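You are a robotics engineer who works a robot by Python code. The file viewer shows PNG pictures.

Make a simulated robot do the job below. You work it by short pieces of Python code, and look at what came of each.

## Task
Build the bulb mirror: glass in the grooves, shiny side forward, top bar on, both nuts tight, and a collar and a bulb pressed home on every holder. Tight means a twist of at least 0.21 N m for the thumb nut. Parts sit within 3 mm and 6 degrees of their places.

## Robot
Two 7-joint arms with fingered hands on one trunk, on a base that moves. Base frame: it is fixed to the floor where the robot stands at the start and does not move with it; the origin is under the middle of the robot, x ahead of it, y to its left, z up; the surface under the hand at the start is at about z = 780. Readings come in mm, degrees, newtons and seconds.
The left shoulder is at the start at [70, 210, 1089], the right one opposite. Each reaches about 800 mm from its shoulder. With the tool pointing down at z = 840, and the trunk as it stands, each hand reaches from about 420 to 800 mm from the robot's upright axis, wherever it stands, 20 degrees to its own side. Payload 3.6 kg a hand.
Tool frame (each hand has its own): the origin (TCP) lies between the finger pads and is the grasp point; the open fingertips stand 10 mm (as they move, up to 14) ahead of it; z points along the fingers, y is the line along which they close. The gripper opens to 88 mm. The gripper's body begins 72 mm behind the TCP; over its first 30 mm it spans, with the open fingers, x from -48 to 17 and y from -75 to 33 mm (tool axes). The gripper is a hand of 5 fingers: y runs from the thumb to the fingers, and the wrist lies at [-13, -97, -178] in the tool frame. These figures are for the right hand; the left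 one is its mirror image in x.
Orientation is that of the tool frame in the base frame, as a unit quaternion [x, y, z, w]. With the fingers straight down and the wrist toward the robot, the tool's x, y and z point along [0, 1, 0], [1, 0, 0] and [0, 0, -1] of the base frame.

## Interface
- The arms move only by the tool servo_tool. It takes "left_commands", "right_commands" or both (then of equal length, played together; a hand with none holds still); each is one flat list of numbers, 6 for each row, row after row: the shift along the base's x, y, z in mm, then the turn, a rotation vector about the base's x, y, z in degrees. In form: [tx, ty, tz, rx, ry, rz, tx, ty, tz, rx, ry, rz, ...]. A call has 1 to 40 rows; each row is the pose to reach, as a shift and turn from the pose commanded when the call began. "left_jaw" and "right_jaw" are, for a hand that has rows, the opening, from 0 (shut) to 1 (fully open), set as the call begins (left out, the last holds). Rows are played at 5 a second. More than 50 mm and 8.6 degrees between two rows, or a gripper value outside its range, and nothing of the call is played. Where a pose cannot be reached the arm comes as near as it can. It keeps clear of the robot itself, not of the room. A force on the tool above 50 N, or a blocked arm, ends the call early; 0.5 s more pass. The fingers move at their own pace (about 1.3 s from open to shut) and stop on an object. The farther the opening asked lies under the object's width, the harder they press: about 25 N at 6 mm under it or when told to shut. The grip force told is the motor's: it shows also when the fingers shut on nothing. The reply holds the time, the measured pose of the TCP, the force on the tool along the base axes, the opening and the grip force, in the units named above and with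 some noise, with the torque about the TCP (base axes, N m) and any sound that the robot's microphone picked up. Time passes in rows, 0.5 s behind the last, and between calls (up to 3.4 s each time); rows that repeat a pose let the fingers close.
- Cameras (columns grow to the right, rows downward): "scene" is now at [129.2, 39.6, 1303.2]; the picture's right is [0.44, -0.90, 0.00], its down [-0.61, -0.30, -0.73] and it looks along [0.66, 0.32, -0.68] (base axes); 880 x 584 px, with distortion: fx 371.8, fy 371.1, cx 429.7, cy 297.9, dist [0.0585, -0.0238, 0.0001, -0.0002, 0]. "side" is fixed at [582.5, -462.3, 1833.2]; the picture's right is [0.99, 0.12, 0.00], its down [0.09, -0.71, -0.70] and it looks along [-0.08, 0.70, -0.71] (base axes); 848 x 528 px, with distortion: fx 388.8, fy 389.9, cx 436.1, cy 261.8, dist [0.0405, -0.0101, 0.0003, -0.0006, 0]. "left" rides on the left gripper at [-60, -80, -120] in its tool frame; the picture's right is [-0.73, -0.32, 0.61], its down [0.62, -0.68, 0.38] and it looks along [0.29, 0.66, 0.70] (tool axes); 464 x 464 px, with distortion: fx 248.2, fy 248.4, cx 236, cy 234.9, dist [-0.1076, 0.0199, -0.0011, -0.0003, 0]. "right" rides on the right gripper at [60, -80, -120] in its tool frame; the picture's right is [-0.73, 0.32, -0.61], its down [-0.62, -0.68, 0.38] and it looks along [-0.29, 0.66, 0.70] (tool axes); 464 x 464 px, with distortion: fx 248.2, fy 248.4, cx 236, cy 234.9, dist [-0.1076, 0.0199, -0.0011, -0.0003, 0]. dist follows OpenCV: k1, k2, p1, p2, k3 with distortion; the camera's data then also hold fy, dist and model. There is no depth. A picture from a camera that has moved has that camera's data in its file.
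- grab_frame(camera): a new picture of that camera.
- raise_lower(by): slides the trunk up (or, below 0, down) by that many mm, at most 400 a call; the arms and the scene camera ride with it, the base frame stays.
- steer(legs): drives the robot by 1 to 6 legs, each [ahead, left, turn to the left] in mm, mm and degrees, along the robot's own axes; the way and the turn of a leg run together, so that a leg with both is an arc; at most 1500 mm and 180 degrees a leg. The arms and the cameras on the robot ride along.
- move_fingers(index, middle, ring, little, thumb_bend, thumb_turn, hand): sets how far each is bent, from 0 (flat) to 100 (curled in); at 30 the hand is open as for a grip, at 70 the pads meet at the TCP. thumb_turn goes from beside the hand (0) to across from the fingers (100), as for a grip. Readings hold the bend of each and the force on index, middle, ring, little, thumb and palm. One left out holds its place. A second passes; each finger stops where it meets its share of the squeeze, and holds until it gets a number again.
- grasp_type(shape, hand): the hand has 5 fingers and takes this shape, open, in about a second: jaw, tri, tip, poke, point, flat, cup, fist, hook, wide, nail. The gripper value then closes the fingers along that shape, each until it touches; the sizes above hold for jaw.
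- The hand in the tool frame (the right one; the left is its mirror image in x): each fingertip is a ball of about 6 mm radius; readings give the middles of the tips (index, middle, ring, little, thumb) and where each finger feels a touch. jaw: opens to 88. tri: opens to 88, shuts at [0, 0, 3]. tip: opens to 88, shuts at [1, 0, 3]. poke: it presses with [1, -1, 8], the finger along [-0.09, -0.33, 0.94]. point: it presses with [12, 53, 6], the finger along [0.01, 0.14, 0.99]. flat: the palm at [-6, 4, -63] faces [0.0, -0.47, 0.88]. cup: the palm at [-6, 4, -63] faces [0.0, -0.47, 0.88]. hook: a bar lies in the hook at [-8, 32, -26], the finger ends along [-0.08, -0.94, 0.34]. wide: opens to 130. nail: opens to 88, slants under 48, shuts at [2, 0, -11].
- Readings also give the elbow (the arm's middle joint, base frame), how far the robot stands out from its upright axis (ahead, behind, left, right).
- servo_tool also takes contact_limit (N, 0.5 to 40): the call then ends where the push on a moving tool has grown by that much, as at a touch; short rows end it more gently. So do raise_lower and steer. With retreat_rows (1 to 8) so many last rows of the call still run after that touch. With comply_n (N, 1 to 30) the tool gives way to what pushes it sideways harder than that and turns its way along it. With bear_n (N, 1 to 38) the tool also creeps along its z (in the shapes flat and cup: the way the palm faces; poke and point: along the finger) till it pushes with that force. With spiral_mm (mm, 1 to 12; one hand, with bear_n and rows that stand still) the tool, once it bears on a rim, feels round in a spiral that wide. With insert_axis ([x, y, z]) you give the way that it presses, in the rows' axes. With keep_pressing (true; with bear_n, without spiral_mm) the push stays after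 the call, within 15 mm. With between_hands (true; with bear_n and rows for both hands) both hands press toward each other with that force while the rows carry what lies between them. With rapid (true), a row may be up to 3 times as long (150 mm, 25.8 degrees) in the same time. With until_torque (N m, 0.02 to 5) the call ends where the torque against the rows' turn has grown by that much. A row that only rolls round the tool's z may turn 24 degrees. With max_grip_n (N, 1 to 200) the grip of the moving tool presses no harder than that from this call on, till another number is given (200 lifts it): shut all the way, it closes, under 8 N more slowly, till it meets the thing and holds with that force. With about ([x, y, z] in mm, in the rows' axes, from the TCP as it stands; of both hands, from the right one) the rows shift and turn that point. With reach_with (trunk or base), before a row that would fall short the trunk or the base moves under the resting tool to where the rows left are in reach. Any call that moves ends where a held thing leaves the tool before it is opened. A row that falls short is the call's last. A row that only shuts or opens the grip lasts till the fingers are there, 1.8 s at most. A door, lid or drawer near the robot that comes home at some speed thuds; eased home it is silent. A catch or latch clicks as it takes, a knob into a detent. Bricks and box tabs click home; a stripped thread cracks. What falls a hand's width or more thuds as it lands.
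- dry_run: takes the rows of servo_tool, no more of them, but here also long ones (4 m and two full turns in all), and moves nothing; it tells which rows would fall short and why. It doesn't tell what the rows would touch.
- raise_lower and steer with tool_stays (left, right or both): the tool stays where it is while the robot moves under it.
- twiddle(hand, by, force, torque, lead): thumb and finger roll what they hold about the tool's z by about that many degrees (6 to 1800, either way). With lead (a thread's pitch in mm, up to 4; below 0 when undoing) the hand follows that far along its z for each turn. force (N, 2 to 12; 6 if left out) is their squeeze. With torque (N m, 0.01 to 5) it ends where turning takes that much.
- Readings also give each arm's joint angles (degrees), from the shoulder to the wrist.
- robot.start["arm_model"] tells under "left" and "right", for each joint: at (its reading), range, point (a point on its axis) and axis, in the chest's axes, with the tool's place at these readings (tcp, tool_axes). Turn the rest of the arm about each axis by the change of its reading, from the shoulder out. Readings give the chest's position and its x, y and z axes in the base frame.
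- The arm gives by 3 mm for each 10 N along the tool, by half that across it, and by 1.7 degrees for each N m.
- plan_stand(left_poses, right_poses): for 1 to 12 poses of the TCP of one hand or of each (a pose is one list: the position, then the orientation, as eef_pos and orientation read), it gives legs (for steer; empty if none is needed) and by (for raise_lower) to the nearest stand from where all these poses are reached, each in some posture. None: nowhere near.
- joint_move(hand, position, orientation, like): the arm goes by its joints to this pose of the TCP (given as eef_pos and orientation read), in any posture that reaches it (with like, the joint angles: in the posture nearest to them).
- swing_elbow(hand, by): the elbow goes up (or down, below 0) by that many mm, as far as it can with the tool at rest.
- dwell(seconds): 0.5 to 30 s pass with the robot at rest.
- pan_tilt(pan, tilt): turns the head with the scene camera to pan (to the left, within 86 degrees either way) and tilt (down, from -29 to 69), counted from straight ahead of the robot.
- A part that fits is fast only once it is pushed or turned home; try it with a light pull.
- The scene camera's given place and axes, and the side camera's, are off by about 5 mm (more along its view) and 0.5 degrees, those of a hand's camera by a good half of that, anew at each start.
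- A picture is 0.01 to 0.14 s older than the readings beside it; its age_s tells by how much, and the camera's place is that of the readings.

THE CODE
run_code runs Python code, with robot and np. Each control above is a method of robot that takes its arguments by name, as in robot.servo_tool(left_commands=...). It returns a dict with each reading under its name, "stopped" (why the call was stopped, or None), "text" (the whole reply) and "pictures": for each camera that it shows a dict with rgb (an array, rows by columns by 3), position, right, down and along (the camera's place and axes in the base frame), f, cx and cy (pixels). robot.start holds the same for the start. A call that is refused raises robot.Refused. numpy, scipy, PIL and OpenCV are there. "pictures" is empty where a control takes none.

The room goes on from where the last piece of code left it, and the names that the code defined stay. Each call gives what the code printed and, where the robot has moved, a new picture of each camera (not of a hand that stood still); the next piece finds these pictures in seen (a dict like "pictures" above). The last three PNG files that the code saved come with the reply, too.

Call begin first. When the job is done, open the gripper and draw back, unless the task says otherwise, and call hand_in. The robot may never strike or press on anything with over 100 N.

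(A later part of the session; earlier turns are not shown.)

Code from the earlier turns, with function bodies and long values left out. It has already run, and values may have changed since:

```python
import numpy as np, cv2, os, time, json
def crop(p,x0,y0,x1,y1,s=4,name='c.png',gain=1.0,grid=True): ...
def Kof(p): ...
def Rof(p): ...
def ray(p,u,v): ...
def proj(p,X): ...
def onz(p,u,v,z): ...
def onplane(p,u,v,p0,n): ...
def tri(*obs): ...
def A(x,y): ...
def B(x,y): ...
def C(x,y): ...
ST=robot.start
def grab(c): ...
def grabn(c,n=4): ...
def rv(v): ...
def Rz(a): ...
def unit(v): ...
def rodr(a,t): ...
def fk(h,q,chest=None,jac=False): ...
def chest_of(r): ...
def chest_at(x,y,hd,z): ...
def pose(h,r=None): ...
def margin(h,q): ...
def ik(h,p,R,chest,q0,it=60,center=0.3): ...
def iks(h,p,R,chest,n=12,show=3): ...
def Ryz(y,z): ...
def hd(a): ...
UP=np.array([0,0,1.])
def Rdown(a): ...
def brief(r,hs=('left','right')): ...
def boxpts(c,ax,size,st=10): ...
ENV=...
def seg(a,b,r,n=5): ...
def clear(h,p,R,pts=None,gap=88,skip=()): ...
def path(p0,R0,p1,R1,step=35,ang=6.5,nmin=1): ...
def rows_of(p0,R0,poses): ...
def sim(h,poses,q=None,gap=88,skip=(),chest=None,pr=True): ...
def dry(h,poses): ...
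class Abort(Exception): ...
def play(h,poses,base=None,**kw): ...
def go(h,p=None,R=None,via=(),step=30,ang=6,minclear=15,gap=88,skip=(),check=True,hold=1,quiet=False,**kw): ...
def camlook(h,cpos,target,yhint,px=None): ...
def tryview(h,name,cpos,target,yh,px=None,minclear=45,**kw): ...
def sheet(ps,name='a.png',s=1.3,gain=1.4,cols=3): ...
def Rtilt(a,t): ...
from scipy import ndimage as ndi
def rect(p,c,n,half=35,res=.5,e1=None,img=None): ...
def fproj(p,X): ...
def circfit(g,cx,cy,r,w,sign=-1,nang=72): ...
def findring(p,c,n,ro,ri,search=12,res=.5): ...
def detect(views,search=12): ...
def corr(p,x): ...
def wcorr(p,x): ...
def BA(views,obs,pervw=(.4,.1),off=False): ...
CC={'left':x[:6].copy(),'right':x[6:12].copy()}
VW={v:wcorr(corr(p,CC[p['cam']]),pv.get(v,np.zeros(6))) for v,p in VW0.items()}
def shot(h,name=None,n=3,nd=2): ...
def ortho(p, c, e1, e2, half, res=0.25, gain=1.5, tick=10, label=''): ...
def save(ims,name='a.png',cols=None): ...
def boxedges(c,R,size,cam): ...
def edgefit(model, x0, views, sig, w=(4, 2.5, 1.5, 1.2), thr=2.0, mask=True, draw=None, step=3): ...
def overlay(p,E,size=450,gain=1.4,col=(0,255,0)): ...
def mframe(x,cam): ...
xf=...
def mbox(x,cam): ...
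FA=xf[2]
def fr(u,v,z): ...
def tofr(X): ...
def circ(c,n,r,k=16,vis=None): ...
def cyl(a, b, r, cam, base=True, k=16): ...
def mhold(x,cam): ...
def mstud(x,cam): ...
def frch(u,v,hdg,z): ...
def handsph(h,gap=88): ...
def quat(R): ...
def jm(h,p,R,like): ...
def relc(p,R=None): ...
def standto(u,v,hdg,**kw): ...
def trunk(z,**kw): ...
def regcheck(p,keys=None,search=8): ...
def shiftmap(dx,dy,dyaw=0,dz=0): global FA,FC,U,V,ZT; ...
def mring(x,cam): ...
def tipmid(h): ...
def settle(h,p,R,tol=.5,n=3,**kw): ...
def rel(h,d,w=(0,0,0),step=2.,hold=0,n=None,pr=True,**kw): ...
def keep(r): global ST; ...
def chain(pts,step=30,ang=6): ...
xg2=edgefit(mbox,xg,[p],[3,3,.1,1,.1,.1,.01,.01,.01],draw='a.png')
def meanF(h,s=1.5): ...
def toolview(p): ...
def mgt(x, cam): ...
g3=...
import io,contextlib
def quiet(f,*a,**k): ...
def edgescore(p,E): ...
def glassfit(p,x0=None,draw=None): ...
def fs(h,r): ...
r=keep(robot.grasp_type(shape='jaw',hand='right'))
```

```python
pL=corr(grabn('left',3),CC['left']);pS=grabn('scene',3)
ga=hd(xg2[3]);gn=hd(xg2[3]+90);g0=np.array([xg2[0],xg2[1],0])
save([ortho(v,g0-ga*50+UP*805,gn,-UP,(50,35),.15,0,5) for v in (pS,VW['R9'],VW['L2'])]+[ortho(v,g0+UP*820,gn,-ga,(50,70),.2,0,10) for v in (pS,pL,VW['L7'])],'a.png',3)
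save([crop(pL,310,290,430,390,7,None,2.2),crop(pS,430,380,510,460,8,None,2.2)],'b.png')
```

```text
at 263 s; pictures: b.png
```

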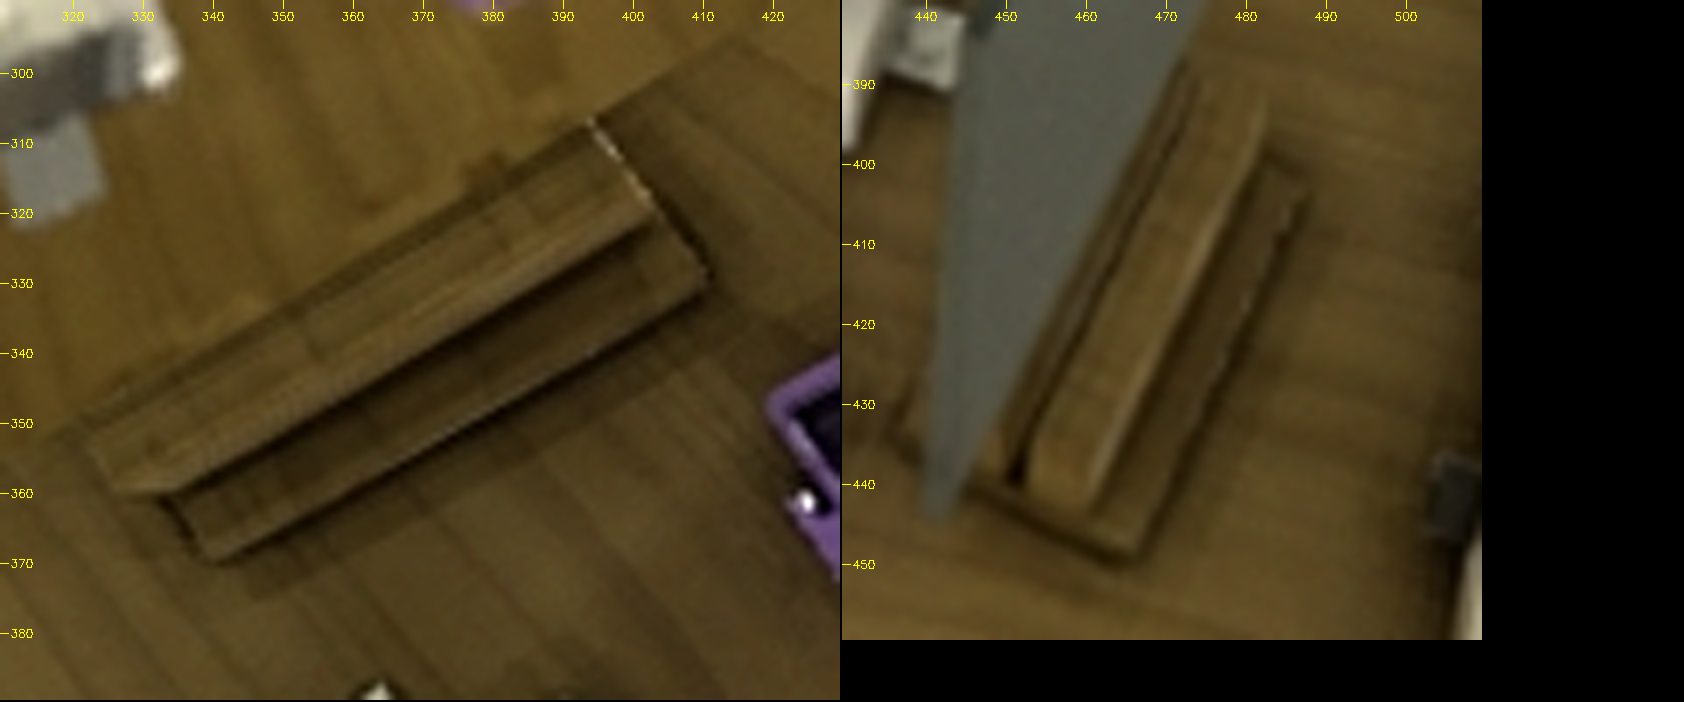

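View /workdir/runs/start0/a.png

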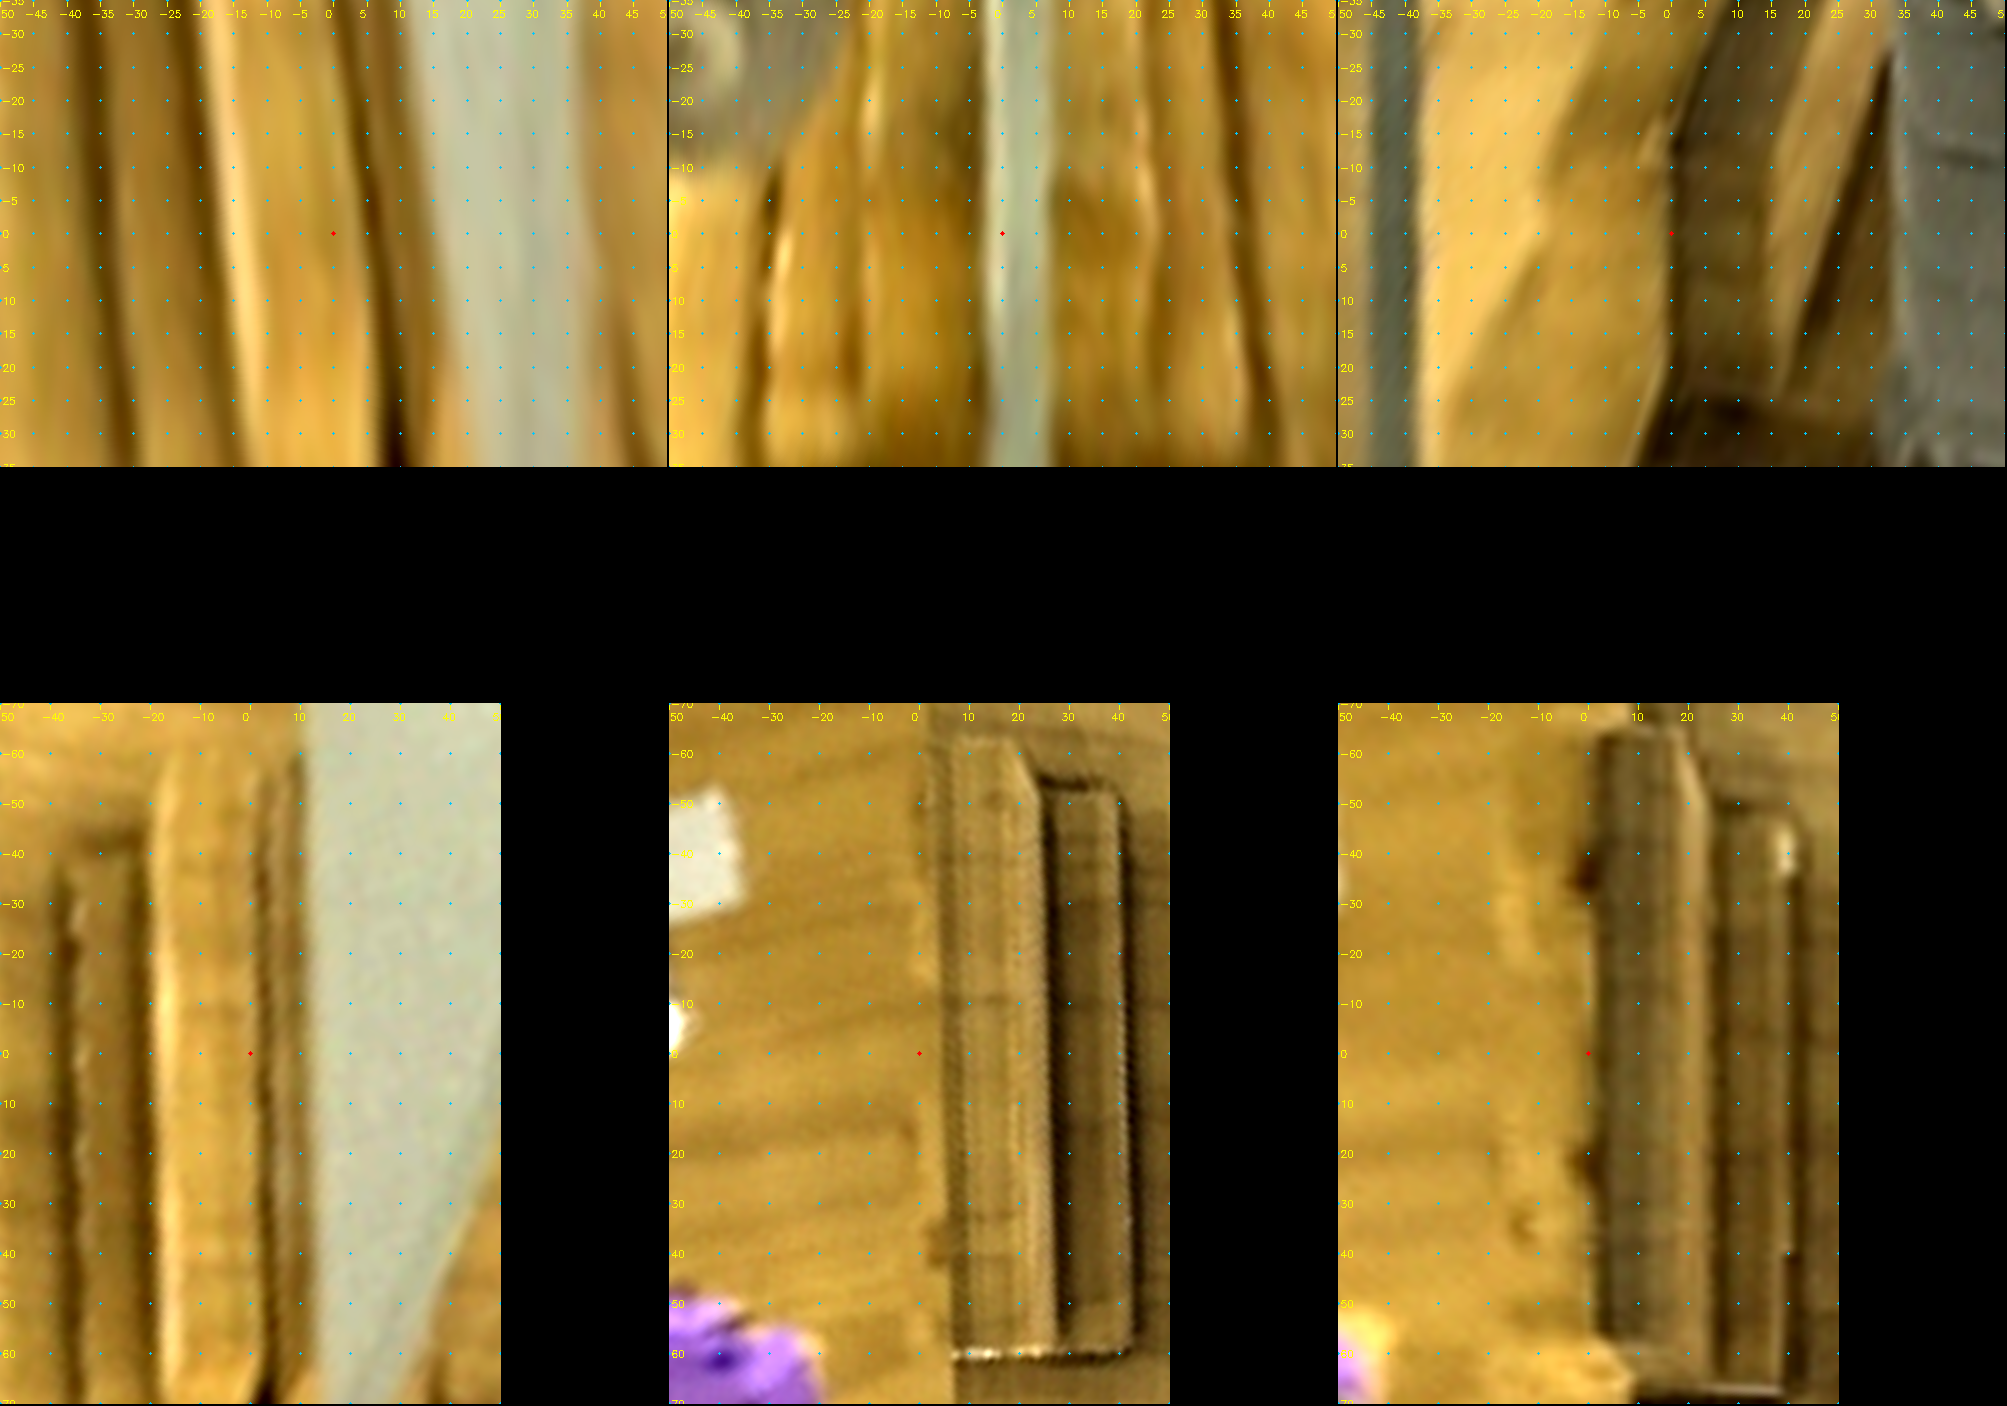

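```python
r=rel('left',[0,0,-40],step=2,contact_limit=2.5);fs('left',r)
print(glassfit(grabn('left',1))[1])
r=rel('left',[0,0,1.5],n=1,hold=1,pr=False)
r=keep(robot.move_fingers(little=100,hand='left'));fs('left',r);print(r['left_contact_force'])
for k in range(4):
    r=keep(robot.dwell(seconds=2));fs('left',r);print('   ',r['left_mean force'],glassfit(grabn('left',1))[1])
```

```text
t=269 stop=stopped in row 14 (left hand): the force on the tool changed by as much as was asked; the commanded pose now lies on the row's line, as far along as the tool got
 L p=[ 664.4  138.7 1073.6] y=[-0.379, -0.925, 0.002] z=[0.002, -0.002, -1.0] F=[-0.2, -0.8, -3.1] T=[-0.02, 0.01, 0.0] gap=0.1 gf=25.2 ff=[12.1, 11.1, 0.1, 0.1, 23.1, 0.0]
    q=[82, 36, -104, 86, 120, -49, -65] elb=[572, 464, 1354]
268.7 tips [[-6.4, 4.9, 2.4], [7.2, 4.2, 2.4], [-0.2, -7.4, 2.5]] ff [12.1, 11.1, 0.1, 0.1, 23.1, 0.0] gf 25.2 [70.0, 70.0, 100.0, 100.0, 69.0, 100.0] tri
edgefit n [274] med 0.07 x [-0.76, -0.11, -18.46, 1.3, 1.63, 2.29]
271.2 tips [[-6.4, 4.9, 2.4], [7.2, 4.2, 2.4], [-0.2, -7.4, 2.5]] ff [11.8, 10.9, 0.0, 0.1, 22.5, 0.1] gf 23.3 [70.0, 70.0, 100.0, 100.0, 69.0, 100.0] fingers
[0.5, 0.1, -4.5]
273.3 tips [[-6.4, 4.9, 2.4], [7.2, 4.2, 2.4], [-0.2, -7.4, 2.5]] ff [11.8, 10.9, 0.0, 0.0, 22.6, 0.0] gf 23.0 [70.0, 70.0, 100.0, 100.0, 69.0, 100.0] fingers
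    [-0.01, -0.12, -5.15] edgefit n [276] med 0.08 x [-0.69, -0.05, -18.42, 1.59, 1.54, 2.35]
276.2 tips [[-6.4, 4.9, 2.4], [7.2, 4.2, 2.4], [-0.2, -7.4, 2.5]] ff [11.8, 10.9, 0.0, 0.0, 22.6, 0.0] gf 23.3 [70.0, 70.0, 100.0, 100.0, 69.0, 100.0] fingers
    [-0.04, 0.09, -4.93] edgefit n [272] med 0.08 x [-0.81, -0.02, -18.35, 1.56, 1.58, 2.3]
279.1 tips [[-6.4, 4.9, 2.4], [7.2, 4.2, 2.4], [-0.2, -7.4, 2.5]] ff [11.8, 11.0, 0.0, 0.1, 22.7, 0.0] gf 22.7 [70.0, 70.0, 100.0, 100.0, 69.0, 100.0] fingers
    [-0.04, -0.06, -4.97] edgefit n [279] med 0.08 x [-0.74, -0.02, -18.36, 1.57, 1.56, 2.33]
281.9 tips [[-6.4, 4.9, 2.4], [7.2, 4.2, 2.4], [-0.2, -7.4, 2.5]] ff [11.7, 11.0, 0.0, 0.1, 22.6, 0.0] gf 22.6 [70.0, 70.0, 100.0, 100.0, 69.0, 100.0] fingers
    [-0.1, 0.06, -5.17] edgefit n [281] med 0.07 x [-0.85, 0.01, -18.31, 1.58, 1.59, 2.31]
at 282 s; pictures: scene, left, side
```

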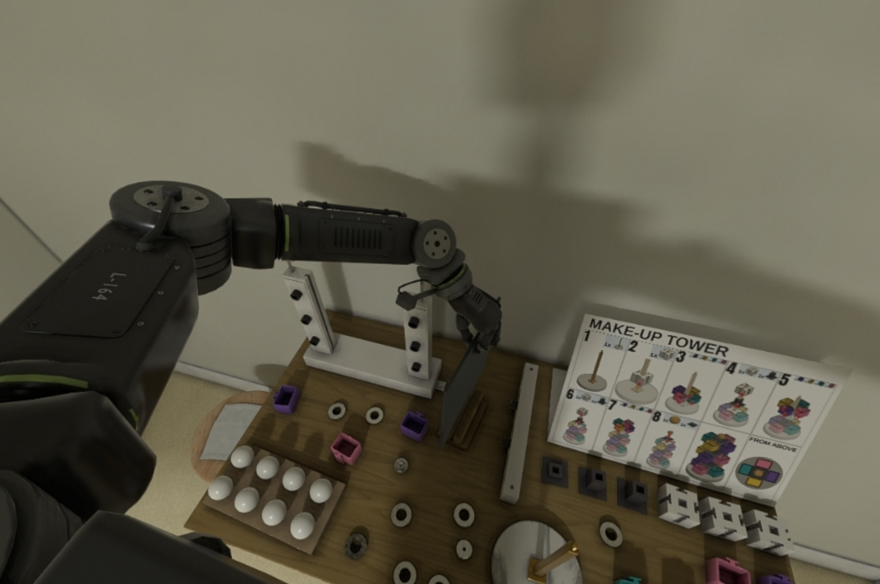

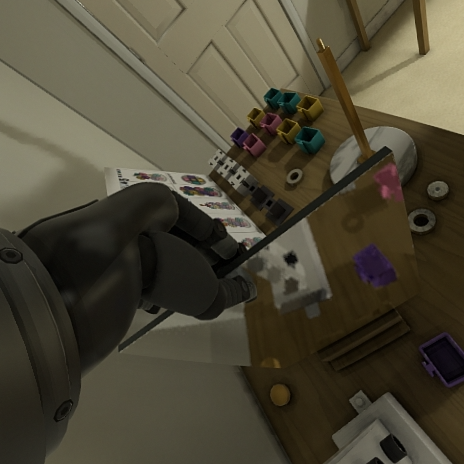

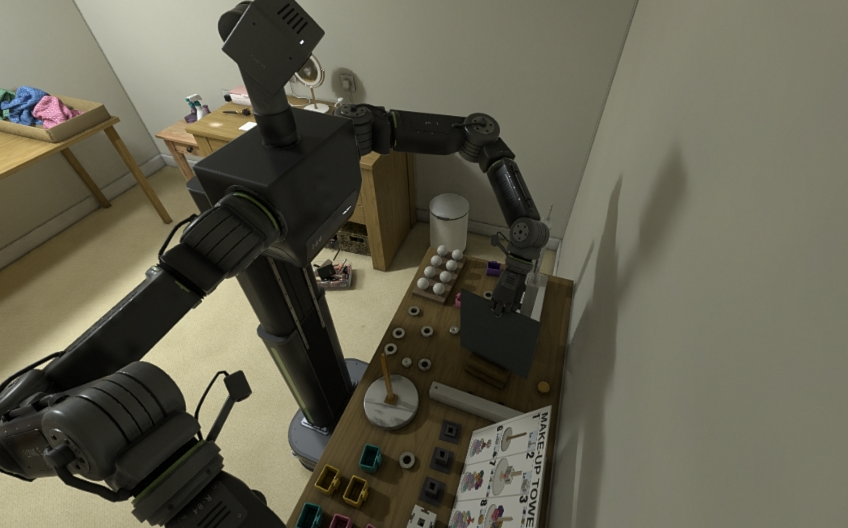

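```python
def smooth(pts,step=20,ang=4):
    fine=[pts[0]]+chain(pts,step/10,ang/10);n=len(fine)-1;N=int(np.ceil(n/10*1.0))+3
    v=np.minimum(1,np.minimum((np.arange(N)+1)/4,(N-np.arange(N))/4));s=np.cumsum(v)/v.sum()
    return [fine[int(round(t*n))] for t in s]
def run(h,pts,step=20,ang=4,minclear=15,gap=40,skip=(),hold=1,pr=True,**kw):
    ps=smooth([pose(h)]+[(np.array(p,float),R) for p,R in pts],step,ang)
    c,e,q=sim(h,ps,gap=gap,skip=skip,pr=pr)
    if c<minclear: raise Abort('clearance %.0f'%c)
    d=dry(h,ps)
    if 'every row is in reach' not in d['text']: raise Abort(d['text'])
    r=play(h,ps+[ps[-1]]*hold,**kw)
    if pr: print('  err %.1f'%np.linalg.norm(pose(h)[0]-ps[-1][0]));brief(r,(h,))
    if r['stopped'] and 'contact_limit' not in kw: raise Abort(r['stopped'])
    return r
g,_=glassfit(grabn('left',2))
def glass_tcp(g,u,v,zb,tilt=(0,0,0)):
    Rw=rv(tilt)@Rdown(FA);Rt=Rw@rv(g[3:6]).T;top=fr(u,v,zb)-Rw[:,2]*258.4
    return top-Rt@g[:3],Rt
del ENV['glass']
ENV['rack']=boxpts([663.5,137.5,807],-21.8,(120,44,52),6)
p0,R0=pose('left')
run('left',[(p0+UP*60,R0)],step=10)
run('left',[(np.array([p0[0],p0[1],1388]),R0)],step=20)
print(glassfit(grabn('left',1))[1])
```

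```text
sim err 0 margin 23 [('studR', 58), ('postR', 72), ('hold', 89)] q [ 81.  39. -93.  90. 114. -58. -57.] elb [ 568.  474. 1359.]
  err 0.4
t=288 stop=None
 L p=[ 663.5  137.5 1135.9] y=[-0.379, -0.925, 0.002] z=[0.002, -0.002, -1.0] F=[0.4, 0.4, -4.9] T=[0.0, 0.01, -0.03] gap=0.1 gf=22.6 ff=[11.8, 10.9, 0.0, 0.0, 22.5, 0.1]
    q=[89, 38, -103, 90, 121, -53, -60] elb=[572, 474, 1388]
  sim err 0 margin 5 [('studR', 91), ('postR', 95), ('hold', 121)] q [115.  36. -97.  83. 137. -76. -51.] elb [ 555.  463. 1505.]
  err 0.9
t=293 stop=None
 L p=[ 664.   137.2 1387.6] y=[-0.379, -0.925, 0.002] z=[0.002, -0.002, -1.0] F=[0.5, -0.8, -5.3] T=[-0.01, 0.01, 0.0] gap=0.1 gf=22.4 ff=[11.7, 10.9, 0.1, 0.0, 22.5, 0.1]
    q=[112, 36, -92, 84, 134, -77, -48] elb=[559, 468, 1498]
edgefit n [282] med 0.07 x [-0.56, 0.11, -18.24, 1.85, 1.25, 2.52]
at 293 s; pictures: scene, left, side
```

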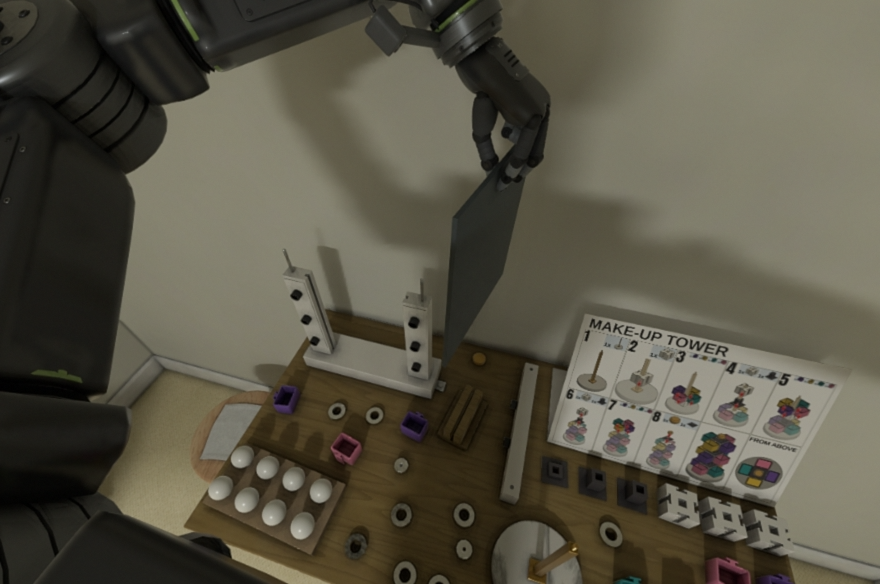

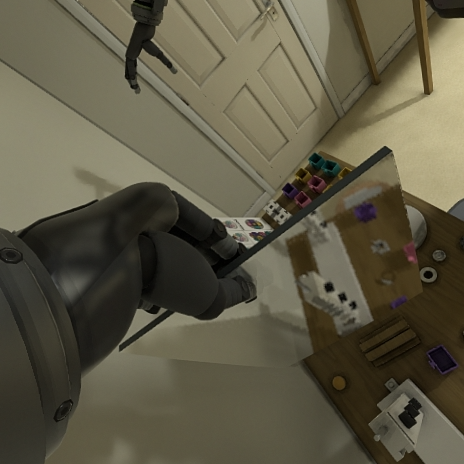

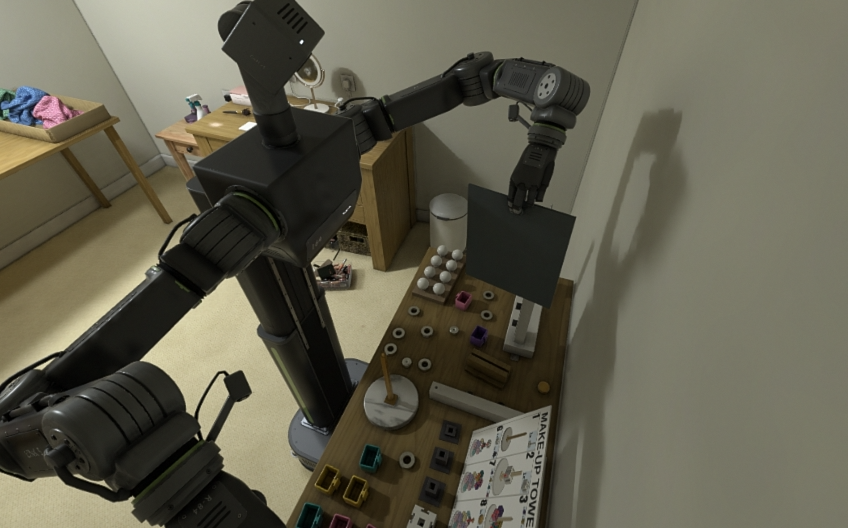

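```python
g,_=glassfit(grabn('left',2))
p0,R0=pose('left');p1,R1=glass_tcp(g,0,0,1157)
run('left',[(p0+UP*10,R0),(p1,R1)],step=15,ang=3.5)
p1,R1=glass_tcp(g,0,0,1105)
run('left',[(p1,R1)],step=10)
p=shot('left','G2');g,s=glassfit(p,draw='a.png');print(s)
edgefit(mframe,xf,[p],[3,3,1,.01,.01,.01,.01,.01],w=(2.5,1.5,1.2),draw='b.png')
crop(p,200,220,464,420,5,'c.png',1.5)
```

```text
sim err 0 margin 4 [('wall', 104), ('studR', 249), ('studL', 274)] q [ 130.   63. -110.   97.   86.  -72.   40.] elb [ 475.  591. 1497.]
  err 1.5
t=305 stop=None
 L p=[ 780.2  367.8 1397. ] y=[0.988, -0.155, 0.028] z=[0.025, -0.023, -0.999] F=[-0.1, 0.0, -4.5] T=[-0.02, 0.01, 0.0] gap=0.1 gf=22.6 ff=[11.5, 11.1, 0.0, 0.1, 22.6, 0.0]
    q=[136, 62, -119, 98, 88, -70, 41] elb=[470, 593, 1513]
  sim err 0 margin 11 [('wall', 104), ('studL', 227), ('studR', 236)] q [ 123.   66. -110.  102.   80.  -68.   44.] elb [ 476.  600. 1473.]
  err 2.0
t=308 stop=None
 L p=[ 779.8  365.8 1346.7] y=[0.986, -0.165, 0.026] z=[0.021, -0.032, -0.999] F=[0.6, 0.5, -5.2] T=[-0.01, -0.05, 0.02] gap=0.1 gf=22.4 ff=[11.5, 11.2, 0.1, 0.0, 22.6, 0.1]
    q=[131, 65, -120, 103, 83, -64, 45] elb=[472, 601, 1486]
edgefit n [211] med 0.19 x [1.3, -1.26, -20.26, 0.28, 0.58, 4.18]
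edgefit n [487] med 0.27 x [780.25, 367.29, -11.93, 1081.94, 49.48, 29.41, 250.15, 822.46]
at 309 s; pictures: scene, left, side, a.png, b.png, c.png
```

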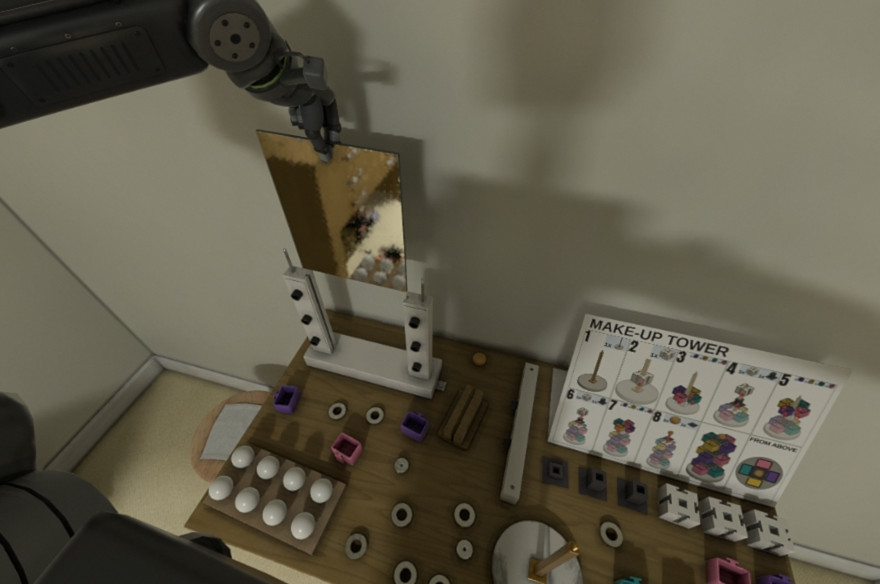

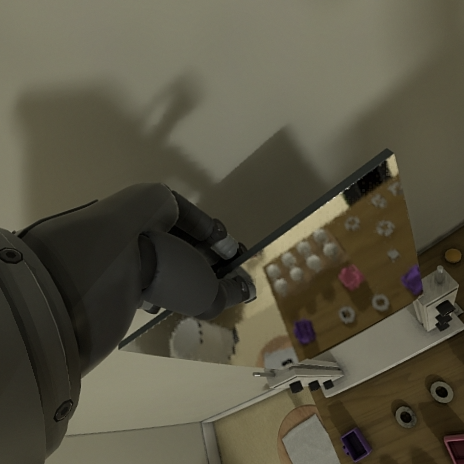

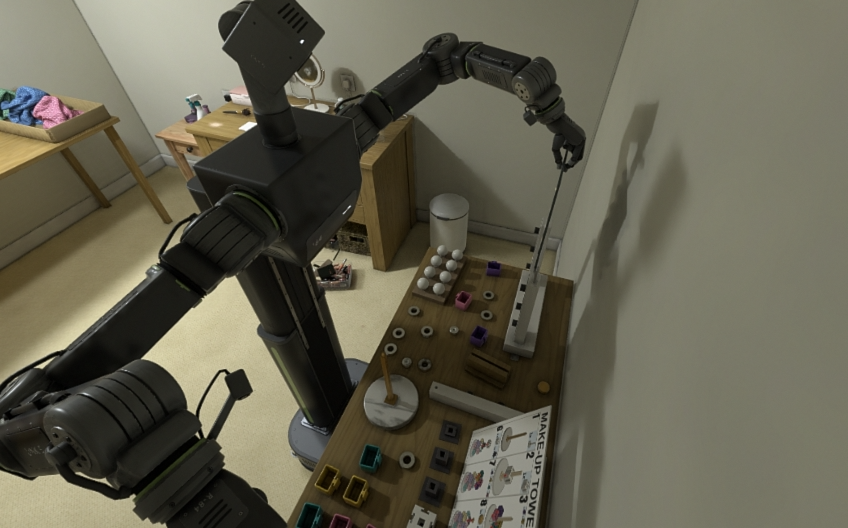

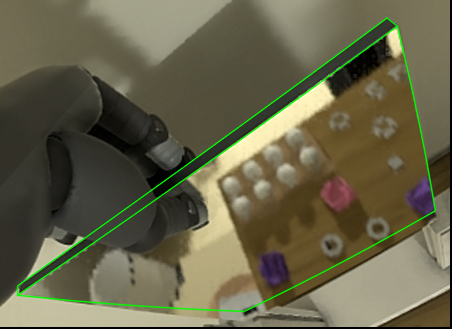

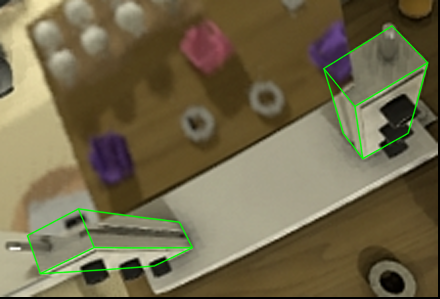

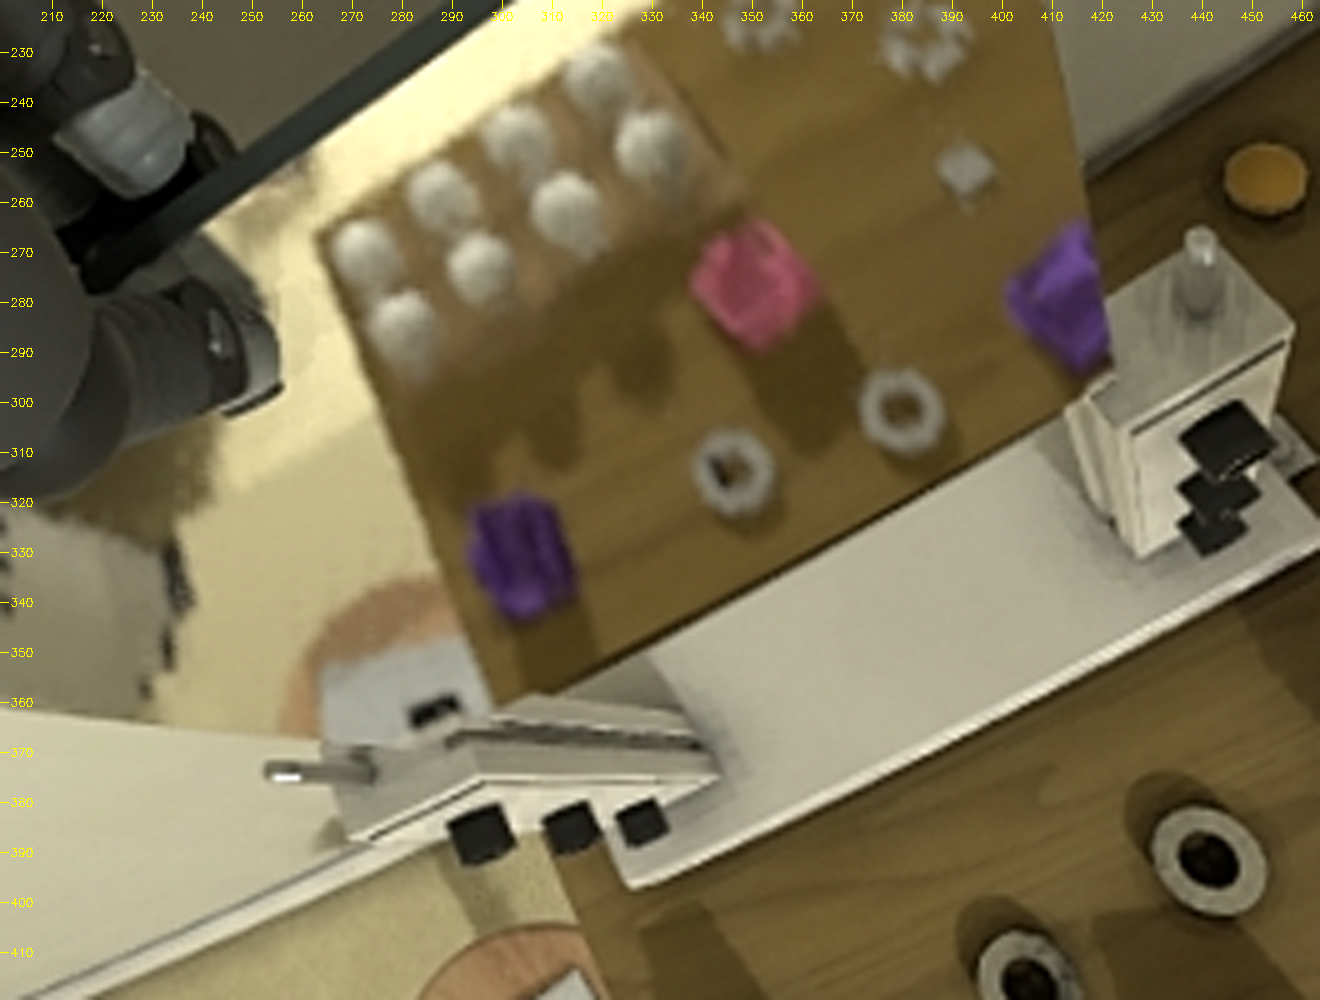

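```python
ENV['glass']=boxpts(fr(0,0,1234),FA,(6,212,258),8)
pv_,Rv_=camlook('right',fr(-120,-370,1210),fr(0,-70,1100),hd(FA+30)+UP*.3,px=(130,190));print(tofr(pv_),Rv_.round(2).tolist())
run('right',[(fr(-200,-560,1280),Rtilt(FA+15,25)),(pv_,Rv_)],step=30,ang=6,gap=88,minclear=50)
pR=shot('right','G3');crop(pR,0,0,464,464,2.5,'a.png',1.4)
```

```text
[ -32.7 -287.  1110.2] [[-0.41, 0.91, 0.05], [0.67, 0.26, 0.69], [0.62, 0.32, -0.72]]
  sim err 128 margin 0 [('wall', 111), ('postR', 113), ('studR', 116)] q [  80.   31. -113.   89.   51.    6.   70.] elb [ 401. -232. 1339.]
Traceback (most recent call last):
  File "code44", line 4, in <module>
    run('right',[(fr(-200,-560,1280),Rtilt(FA+15,25)),(pv_,Rv_)],step=30,ang=6,gap=88,minclear=50)
    ~~~^^^^^^^^^^^^^^^^^^^^^^^^^^^^^^^^^^^^^^^^^^^^^^^^^^^^^^^^^^^^^^^^^^^^^^^^^^^^^^^^^^^^^^^^^^^
  File "code42", line 11, in run
    if 'every row is in reach' not in d['text']: raise Abort(d['text'])
                                                 ^^^^^^^^^^^^^^^^^^^^^^
Abort: right hand would fall short: row 9, 10, 11, 12, 13, 14, 15, 16, 17 (row 9: joint 4 at its end (1 is at the shoulder); short by 21.0 mm and 2.0 degrees; another posture of the arm reaches the last pose; with reach_with the robot looks for a place from which the rows are in reach)
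right fingertips at the last pose, as now bent (base frame): [[732.0, 108.0, 1127.0], [739.0, 100.0, 1118.0], [745.0, 89.0, 1112.0], [747.0, 68.0, 1115.0], [643.0, 78.0, 1093.0]]
at 311 s; pictures: scene, side
```

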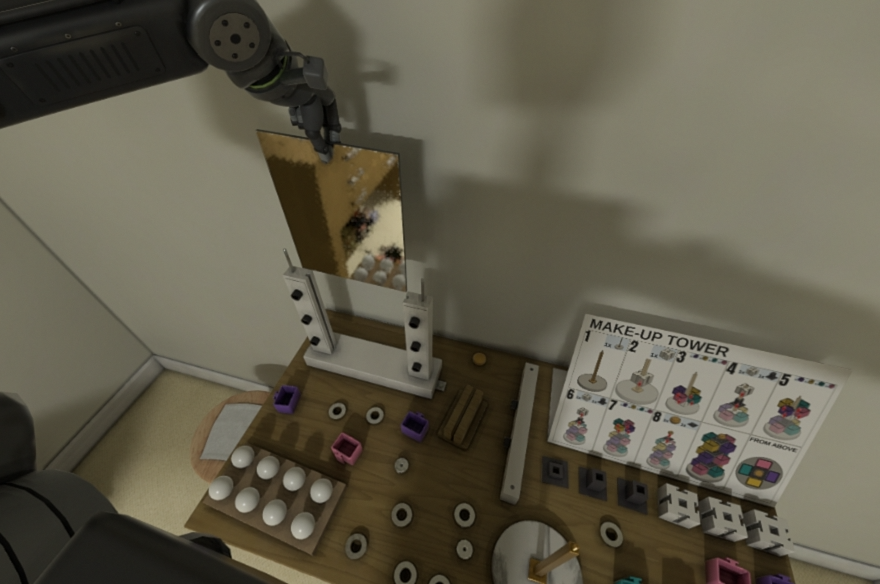

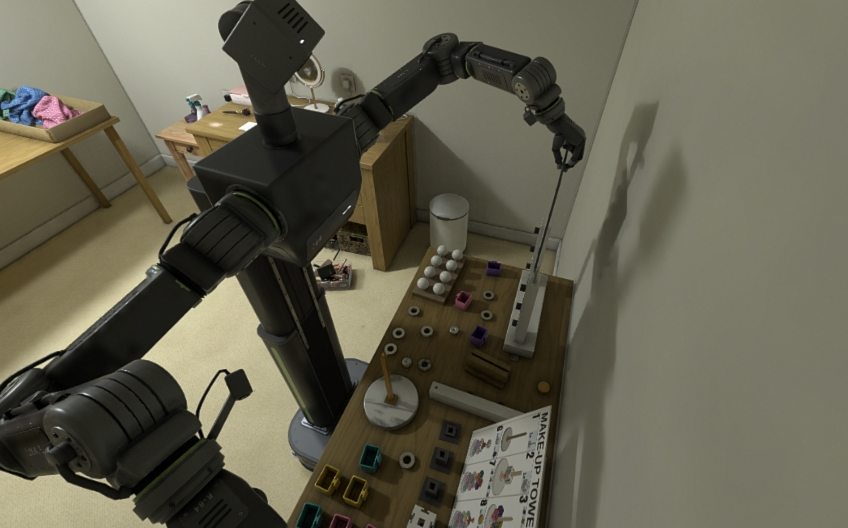

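```python
pv_,Rv_=camlook('right',fr(-75,-360,1200),fr(0,-70,1100),hd(FA+35)+UP*.2,px=(130,190));print(tofr(pv_),Rv_.round(2).tolist())
run('right',[(fr(-60,-650,1270),Rtilt(FA+10,15)),(pv_,Rv_)],step=30,ang=6,gap=88,minclear=45)
pR=shot('right','G3');crop(pR,0,0,464,464,2.5,'a.png',1.4)
```

```text
[  -7.2 -265.8 1095.2] [[-0.39, 0.92, -0.08], [0.6, 0.32, 0.74], [0.7, 0.24, -0.67]]
  sim err 0 margin 12 [('wall', 82), ('postR', 85), ('studR', 96)] q [ 52.  21. -67.  70. 110. -33. -13.] elb [ 385. -179. 1227.]
  err 1.5
t=320 stop=None
 R p=[ 719.9  107.1 1095.9] y=[0.916, 0.321, 0.242] z=[-0.081, 0.737, -0.671] F=[-0.4, -0.1, 0.3] T=[-0.03, -0.02, 0.02] gap=79.8 gf=0.1 ff=[0.0, 0.1, 0.1, 0.0, 0.0, 0.0]
    q=[58, 24, -77, 71, 123, -28, -18] elb=[392, -190, 1251]
at 322 s; pictures: scene, right, side, a.png
```

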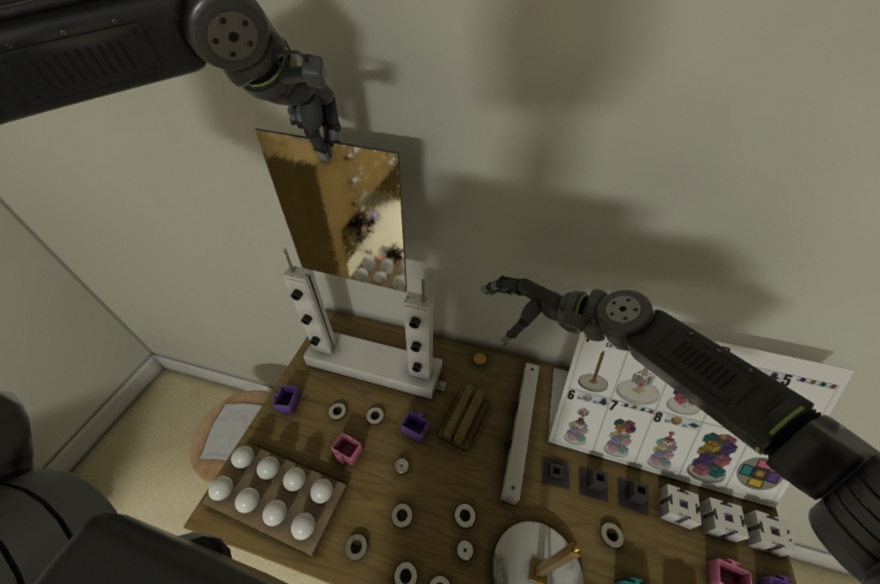

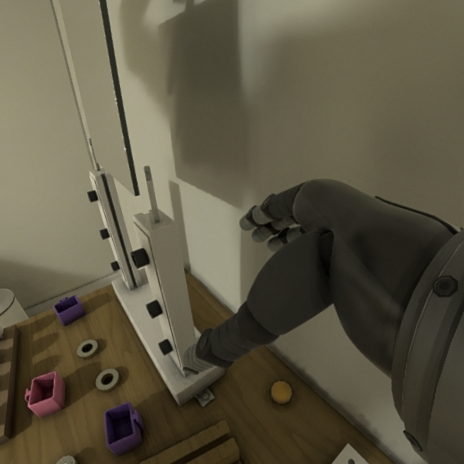

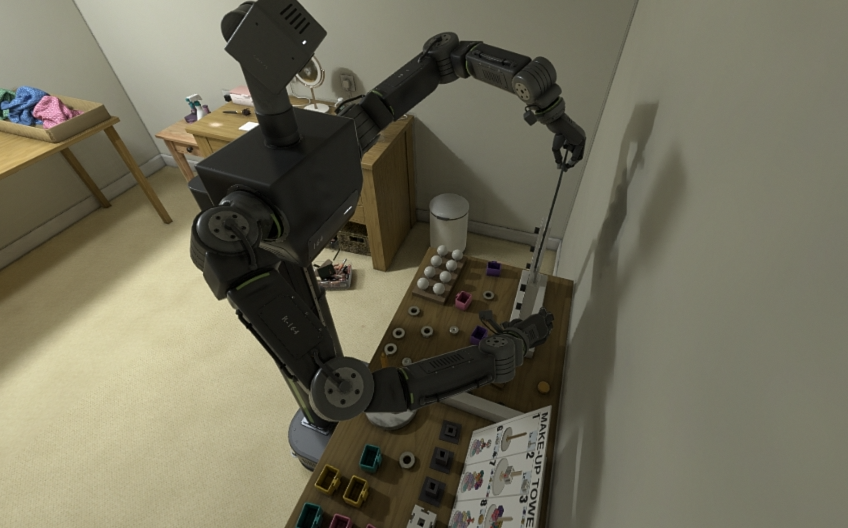

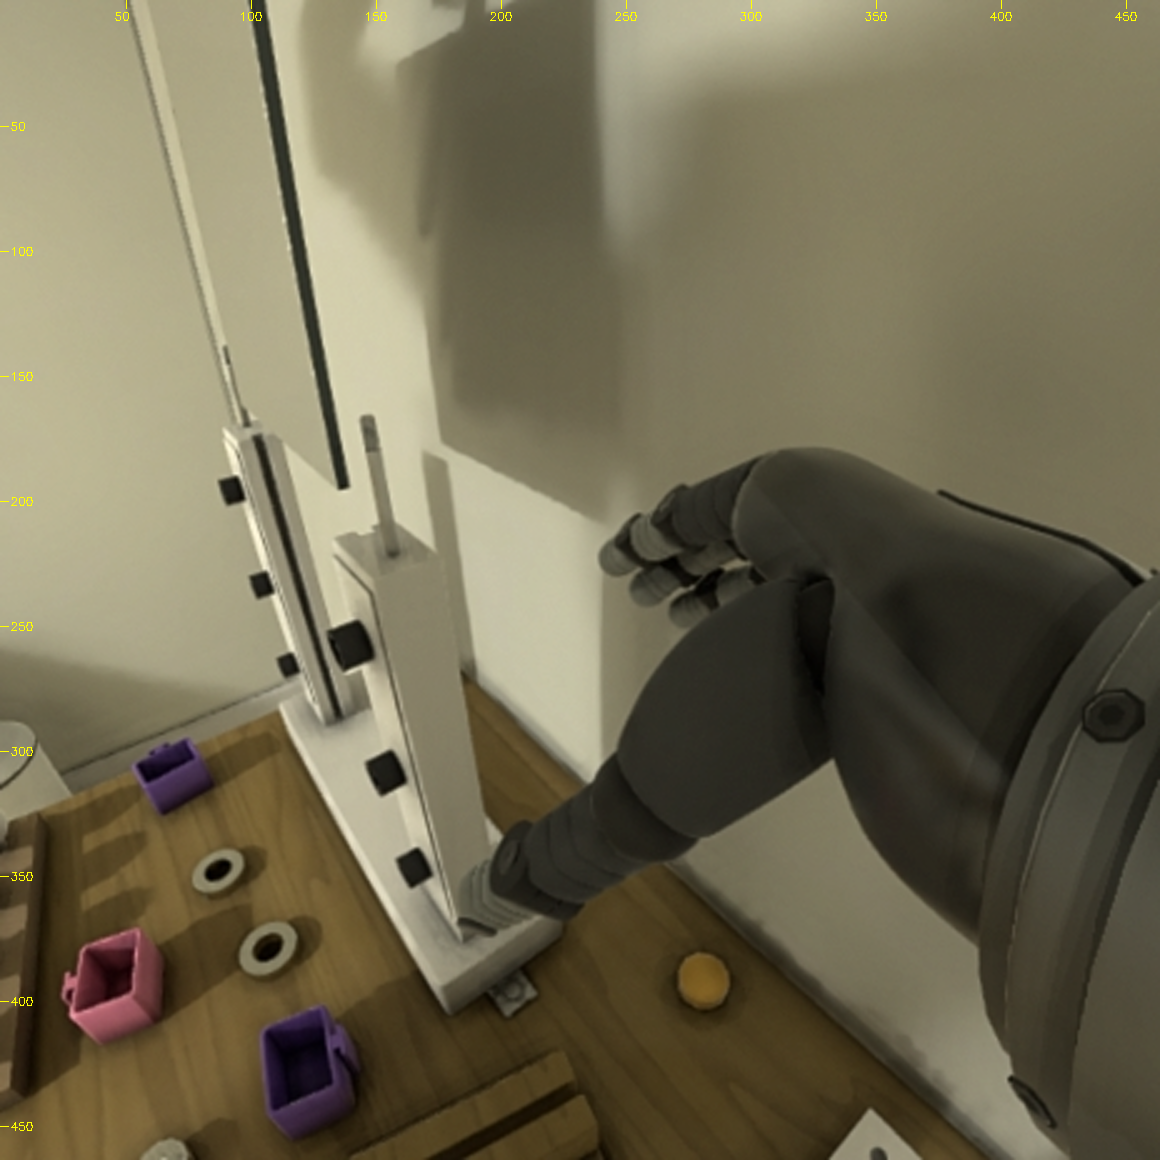

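```python
def frame_edges(cam,studs=True,holders=True,grooves=True):
    R=Rz(FA);E=[]
    for sg in (1,-1):
        E+=boxedges(fr(0,sg*125.1,951.5),R,(29.5,49.6,261),cam)
        if holders:
            for z in (881.4,961.3,1041.2): E+=cyl(fr(-16.9,sg*125.1+.2,z),fr(-30.6,sg*125.1+.2,z),9.6,cam,k=10)
        if studs: E+=cyl(fr(0,sg*135.1+.2,1082),fr(0,sg*135.1+.2,1139.3),2.95,cam,False,6)
        if grooves:
            vis=sg*(tofr(cam)[1]-sg*100.3)<-20
            for uu in (-3.75,3.75): E.append((fr(uu,sg*100.3,825),fr(uu,sg*100.3,1080),vis))
    return E
def camfit(p,sig=(1.5,.2),edges=frame_edges,draw=None,x0=None,w=(3,2,1.5,1.2),pr=False):
    E0=edges(p['position']);c=p['position'];A0=np.array([e[0] for e in E0]);B0=np.array([e[1] for e in E0]);vis=[e[2] for e in E0]
    def m(x,cam):
        R=rv(x[3:6]);return list(zip((A0-c-x[:3])@R+c,(B0-c-x[:3])@R+c,vis))
    x,s=quiet(edgefit,m,np.zeros(6) if x0 is None else x0,[p],np.repeat(sig,3)/(3 if sig[0]<3 else 1),w=w,draw=draw,step=4)
    if pr: print('  cam',p.get('cam'),s.strip())
    return wcorr(p,x),x
def mgw(x,cam):  # glass in frame coordinates: bottom middle (u,v,z), turns about U,V,Z
    R=Rz(FA)@rv(x[3:6]);return boxedges(fr(*x[:3])+R[:,2]*129.2,R,(5.2,212,258.4),cam)
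def allviews(cams=('left','right','scene','side'),n=2):
    o={}
    for c in cams:
        p=grabn(c,n);o[c]=corr(p,CC[c]) if c in CC else p
    return o
Vs=allviews();XC={}
Vr={}
for c,p in Vs.items():
    Vr[c],XC[c]=camfit(p,(1.5,.2) if c in CC else (6,.6),w=(3,2,1.5,1.2) if c in CC else (6,4,3,2,1.5,1.2),pr=True)
save([overlay(p,frame_edges(p['position'])) for p in Vr.values()],'a.png')
xw=edgefit(mgw,[0,0,1105,0,0,0],list(Vr.values()),[5,5,5,2,2,2],w=(6,4,2.5,1.5,1.2),draw='b.png')
def corners(x):
    R=rv(x[3:6]);return [(np.array(x[:3])+R@[0,s*106,0]).round(2).tolist() for s in (1,-1)]
print(corners(xw))
```

```text
cam left edgefit n [736] med 0.19 x [-0.04, -1.04, -0.08, -0.0, -0.06, -0.06]
  cam right edgefit n [677] med 0.32 x [0.87, 0.88, -0.52, 0.01, -0.22, 0.04]
  cam scene edgefit n [763] med 0.19 x [3.66, 0.65, -3.61, -0.14, -0.07, -0.55]
  cam side edgefit n [667] med 0.38 x [-2.37, -3.81, 2.2, 0.17, -0.57, 0.36]
edgefit n [257, 219, 363, 385] med 0.28 x [-4.05, 0.91, 1105.25, -0.0, 0.88, -1.09]
[[-2.04, 106.89, 1105.23], [-6.06, -105.07, 1105.26]]
at 324 s; pictures: a.png, b.png
```

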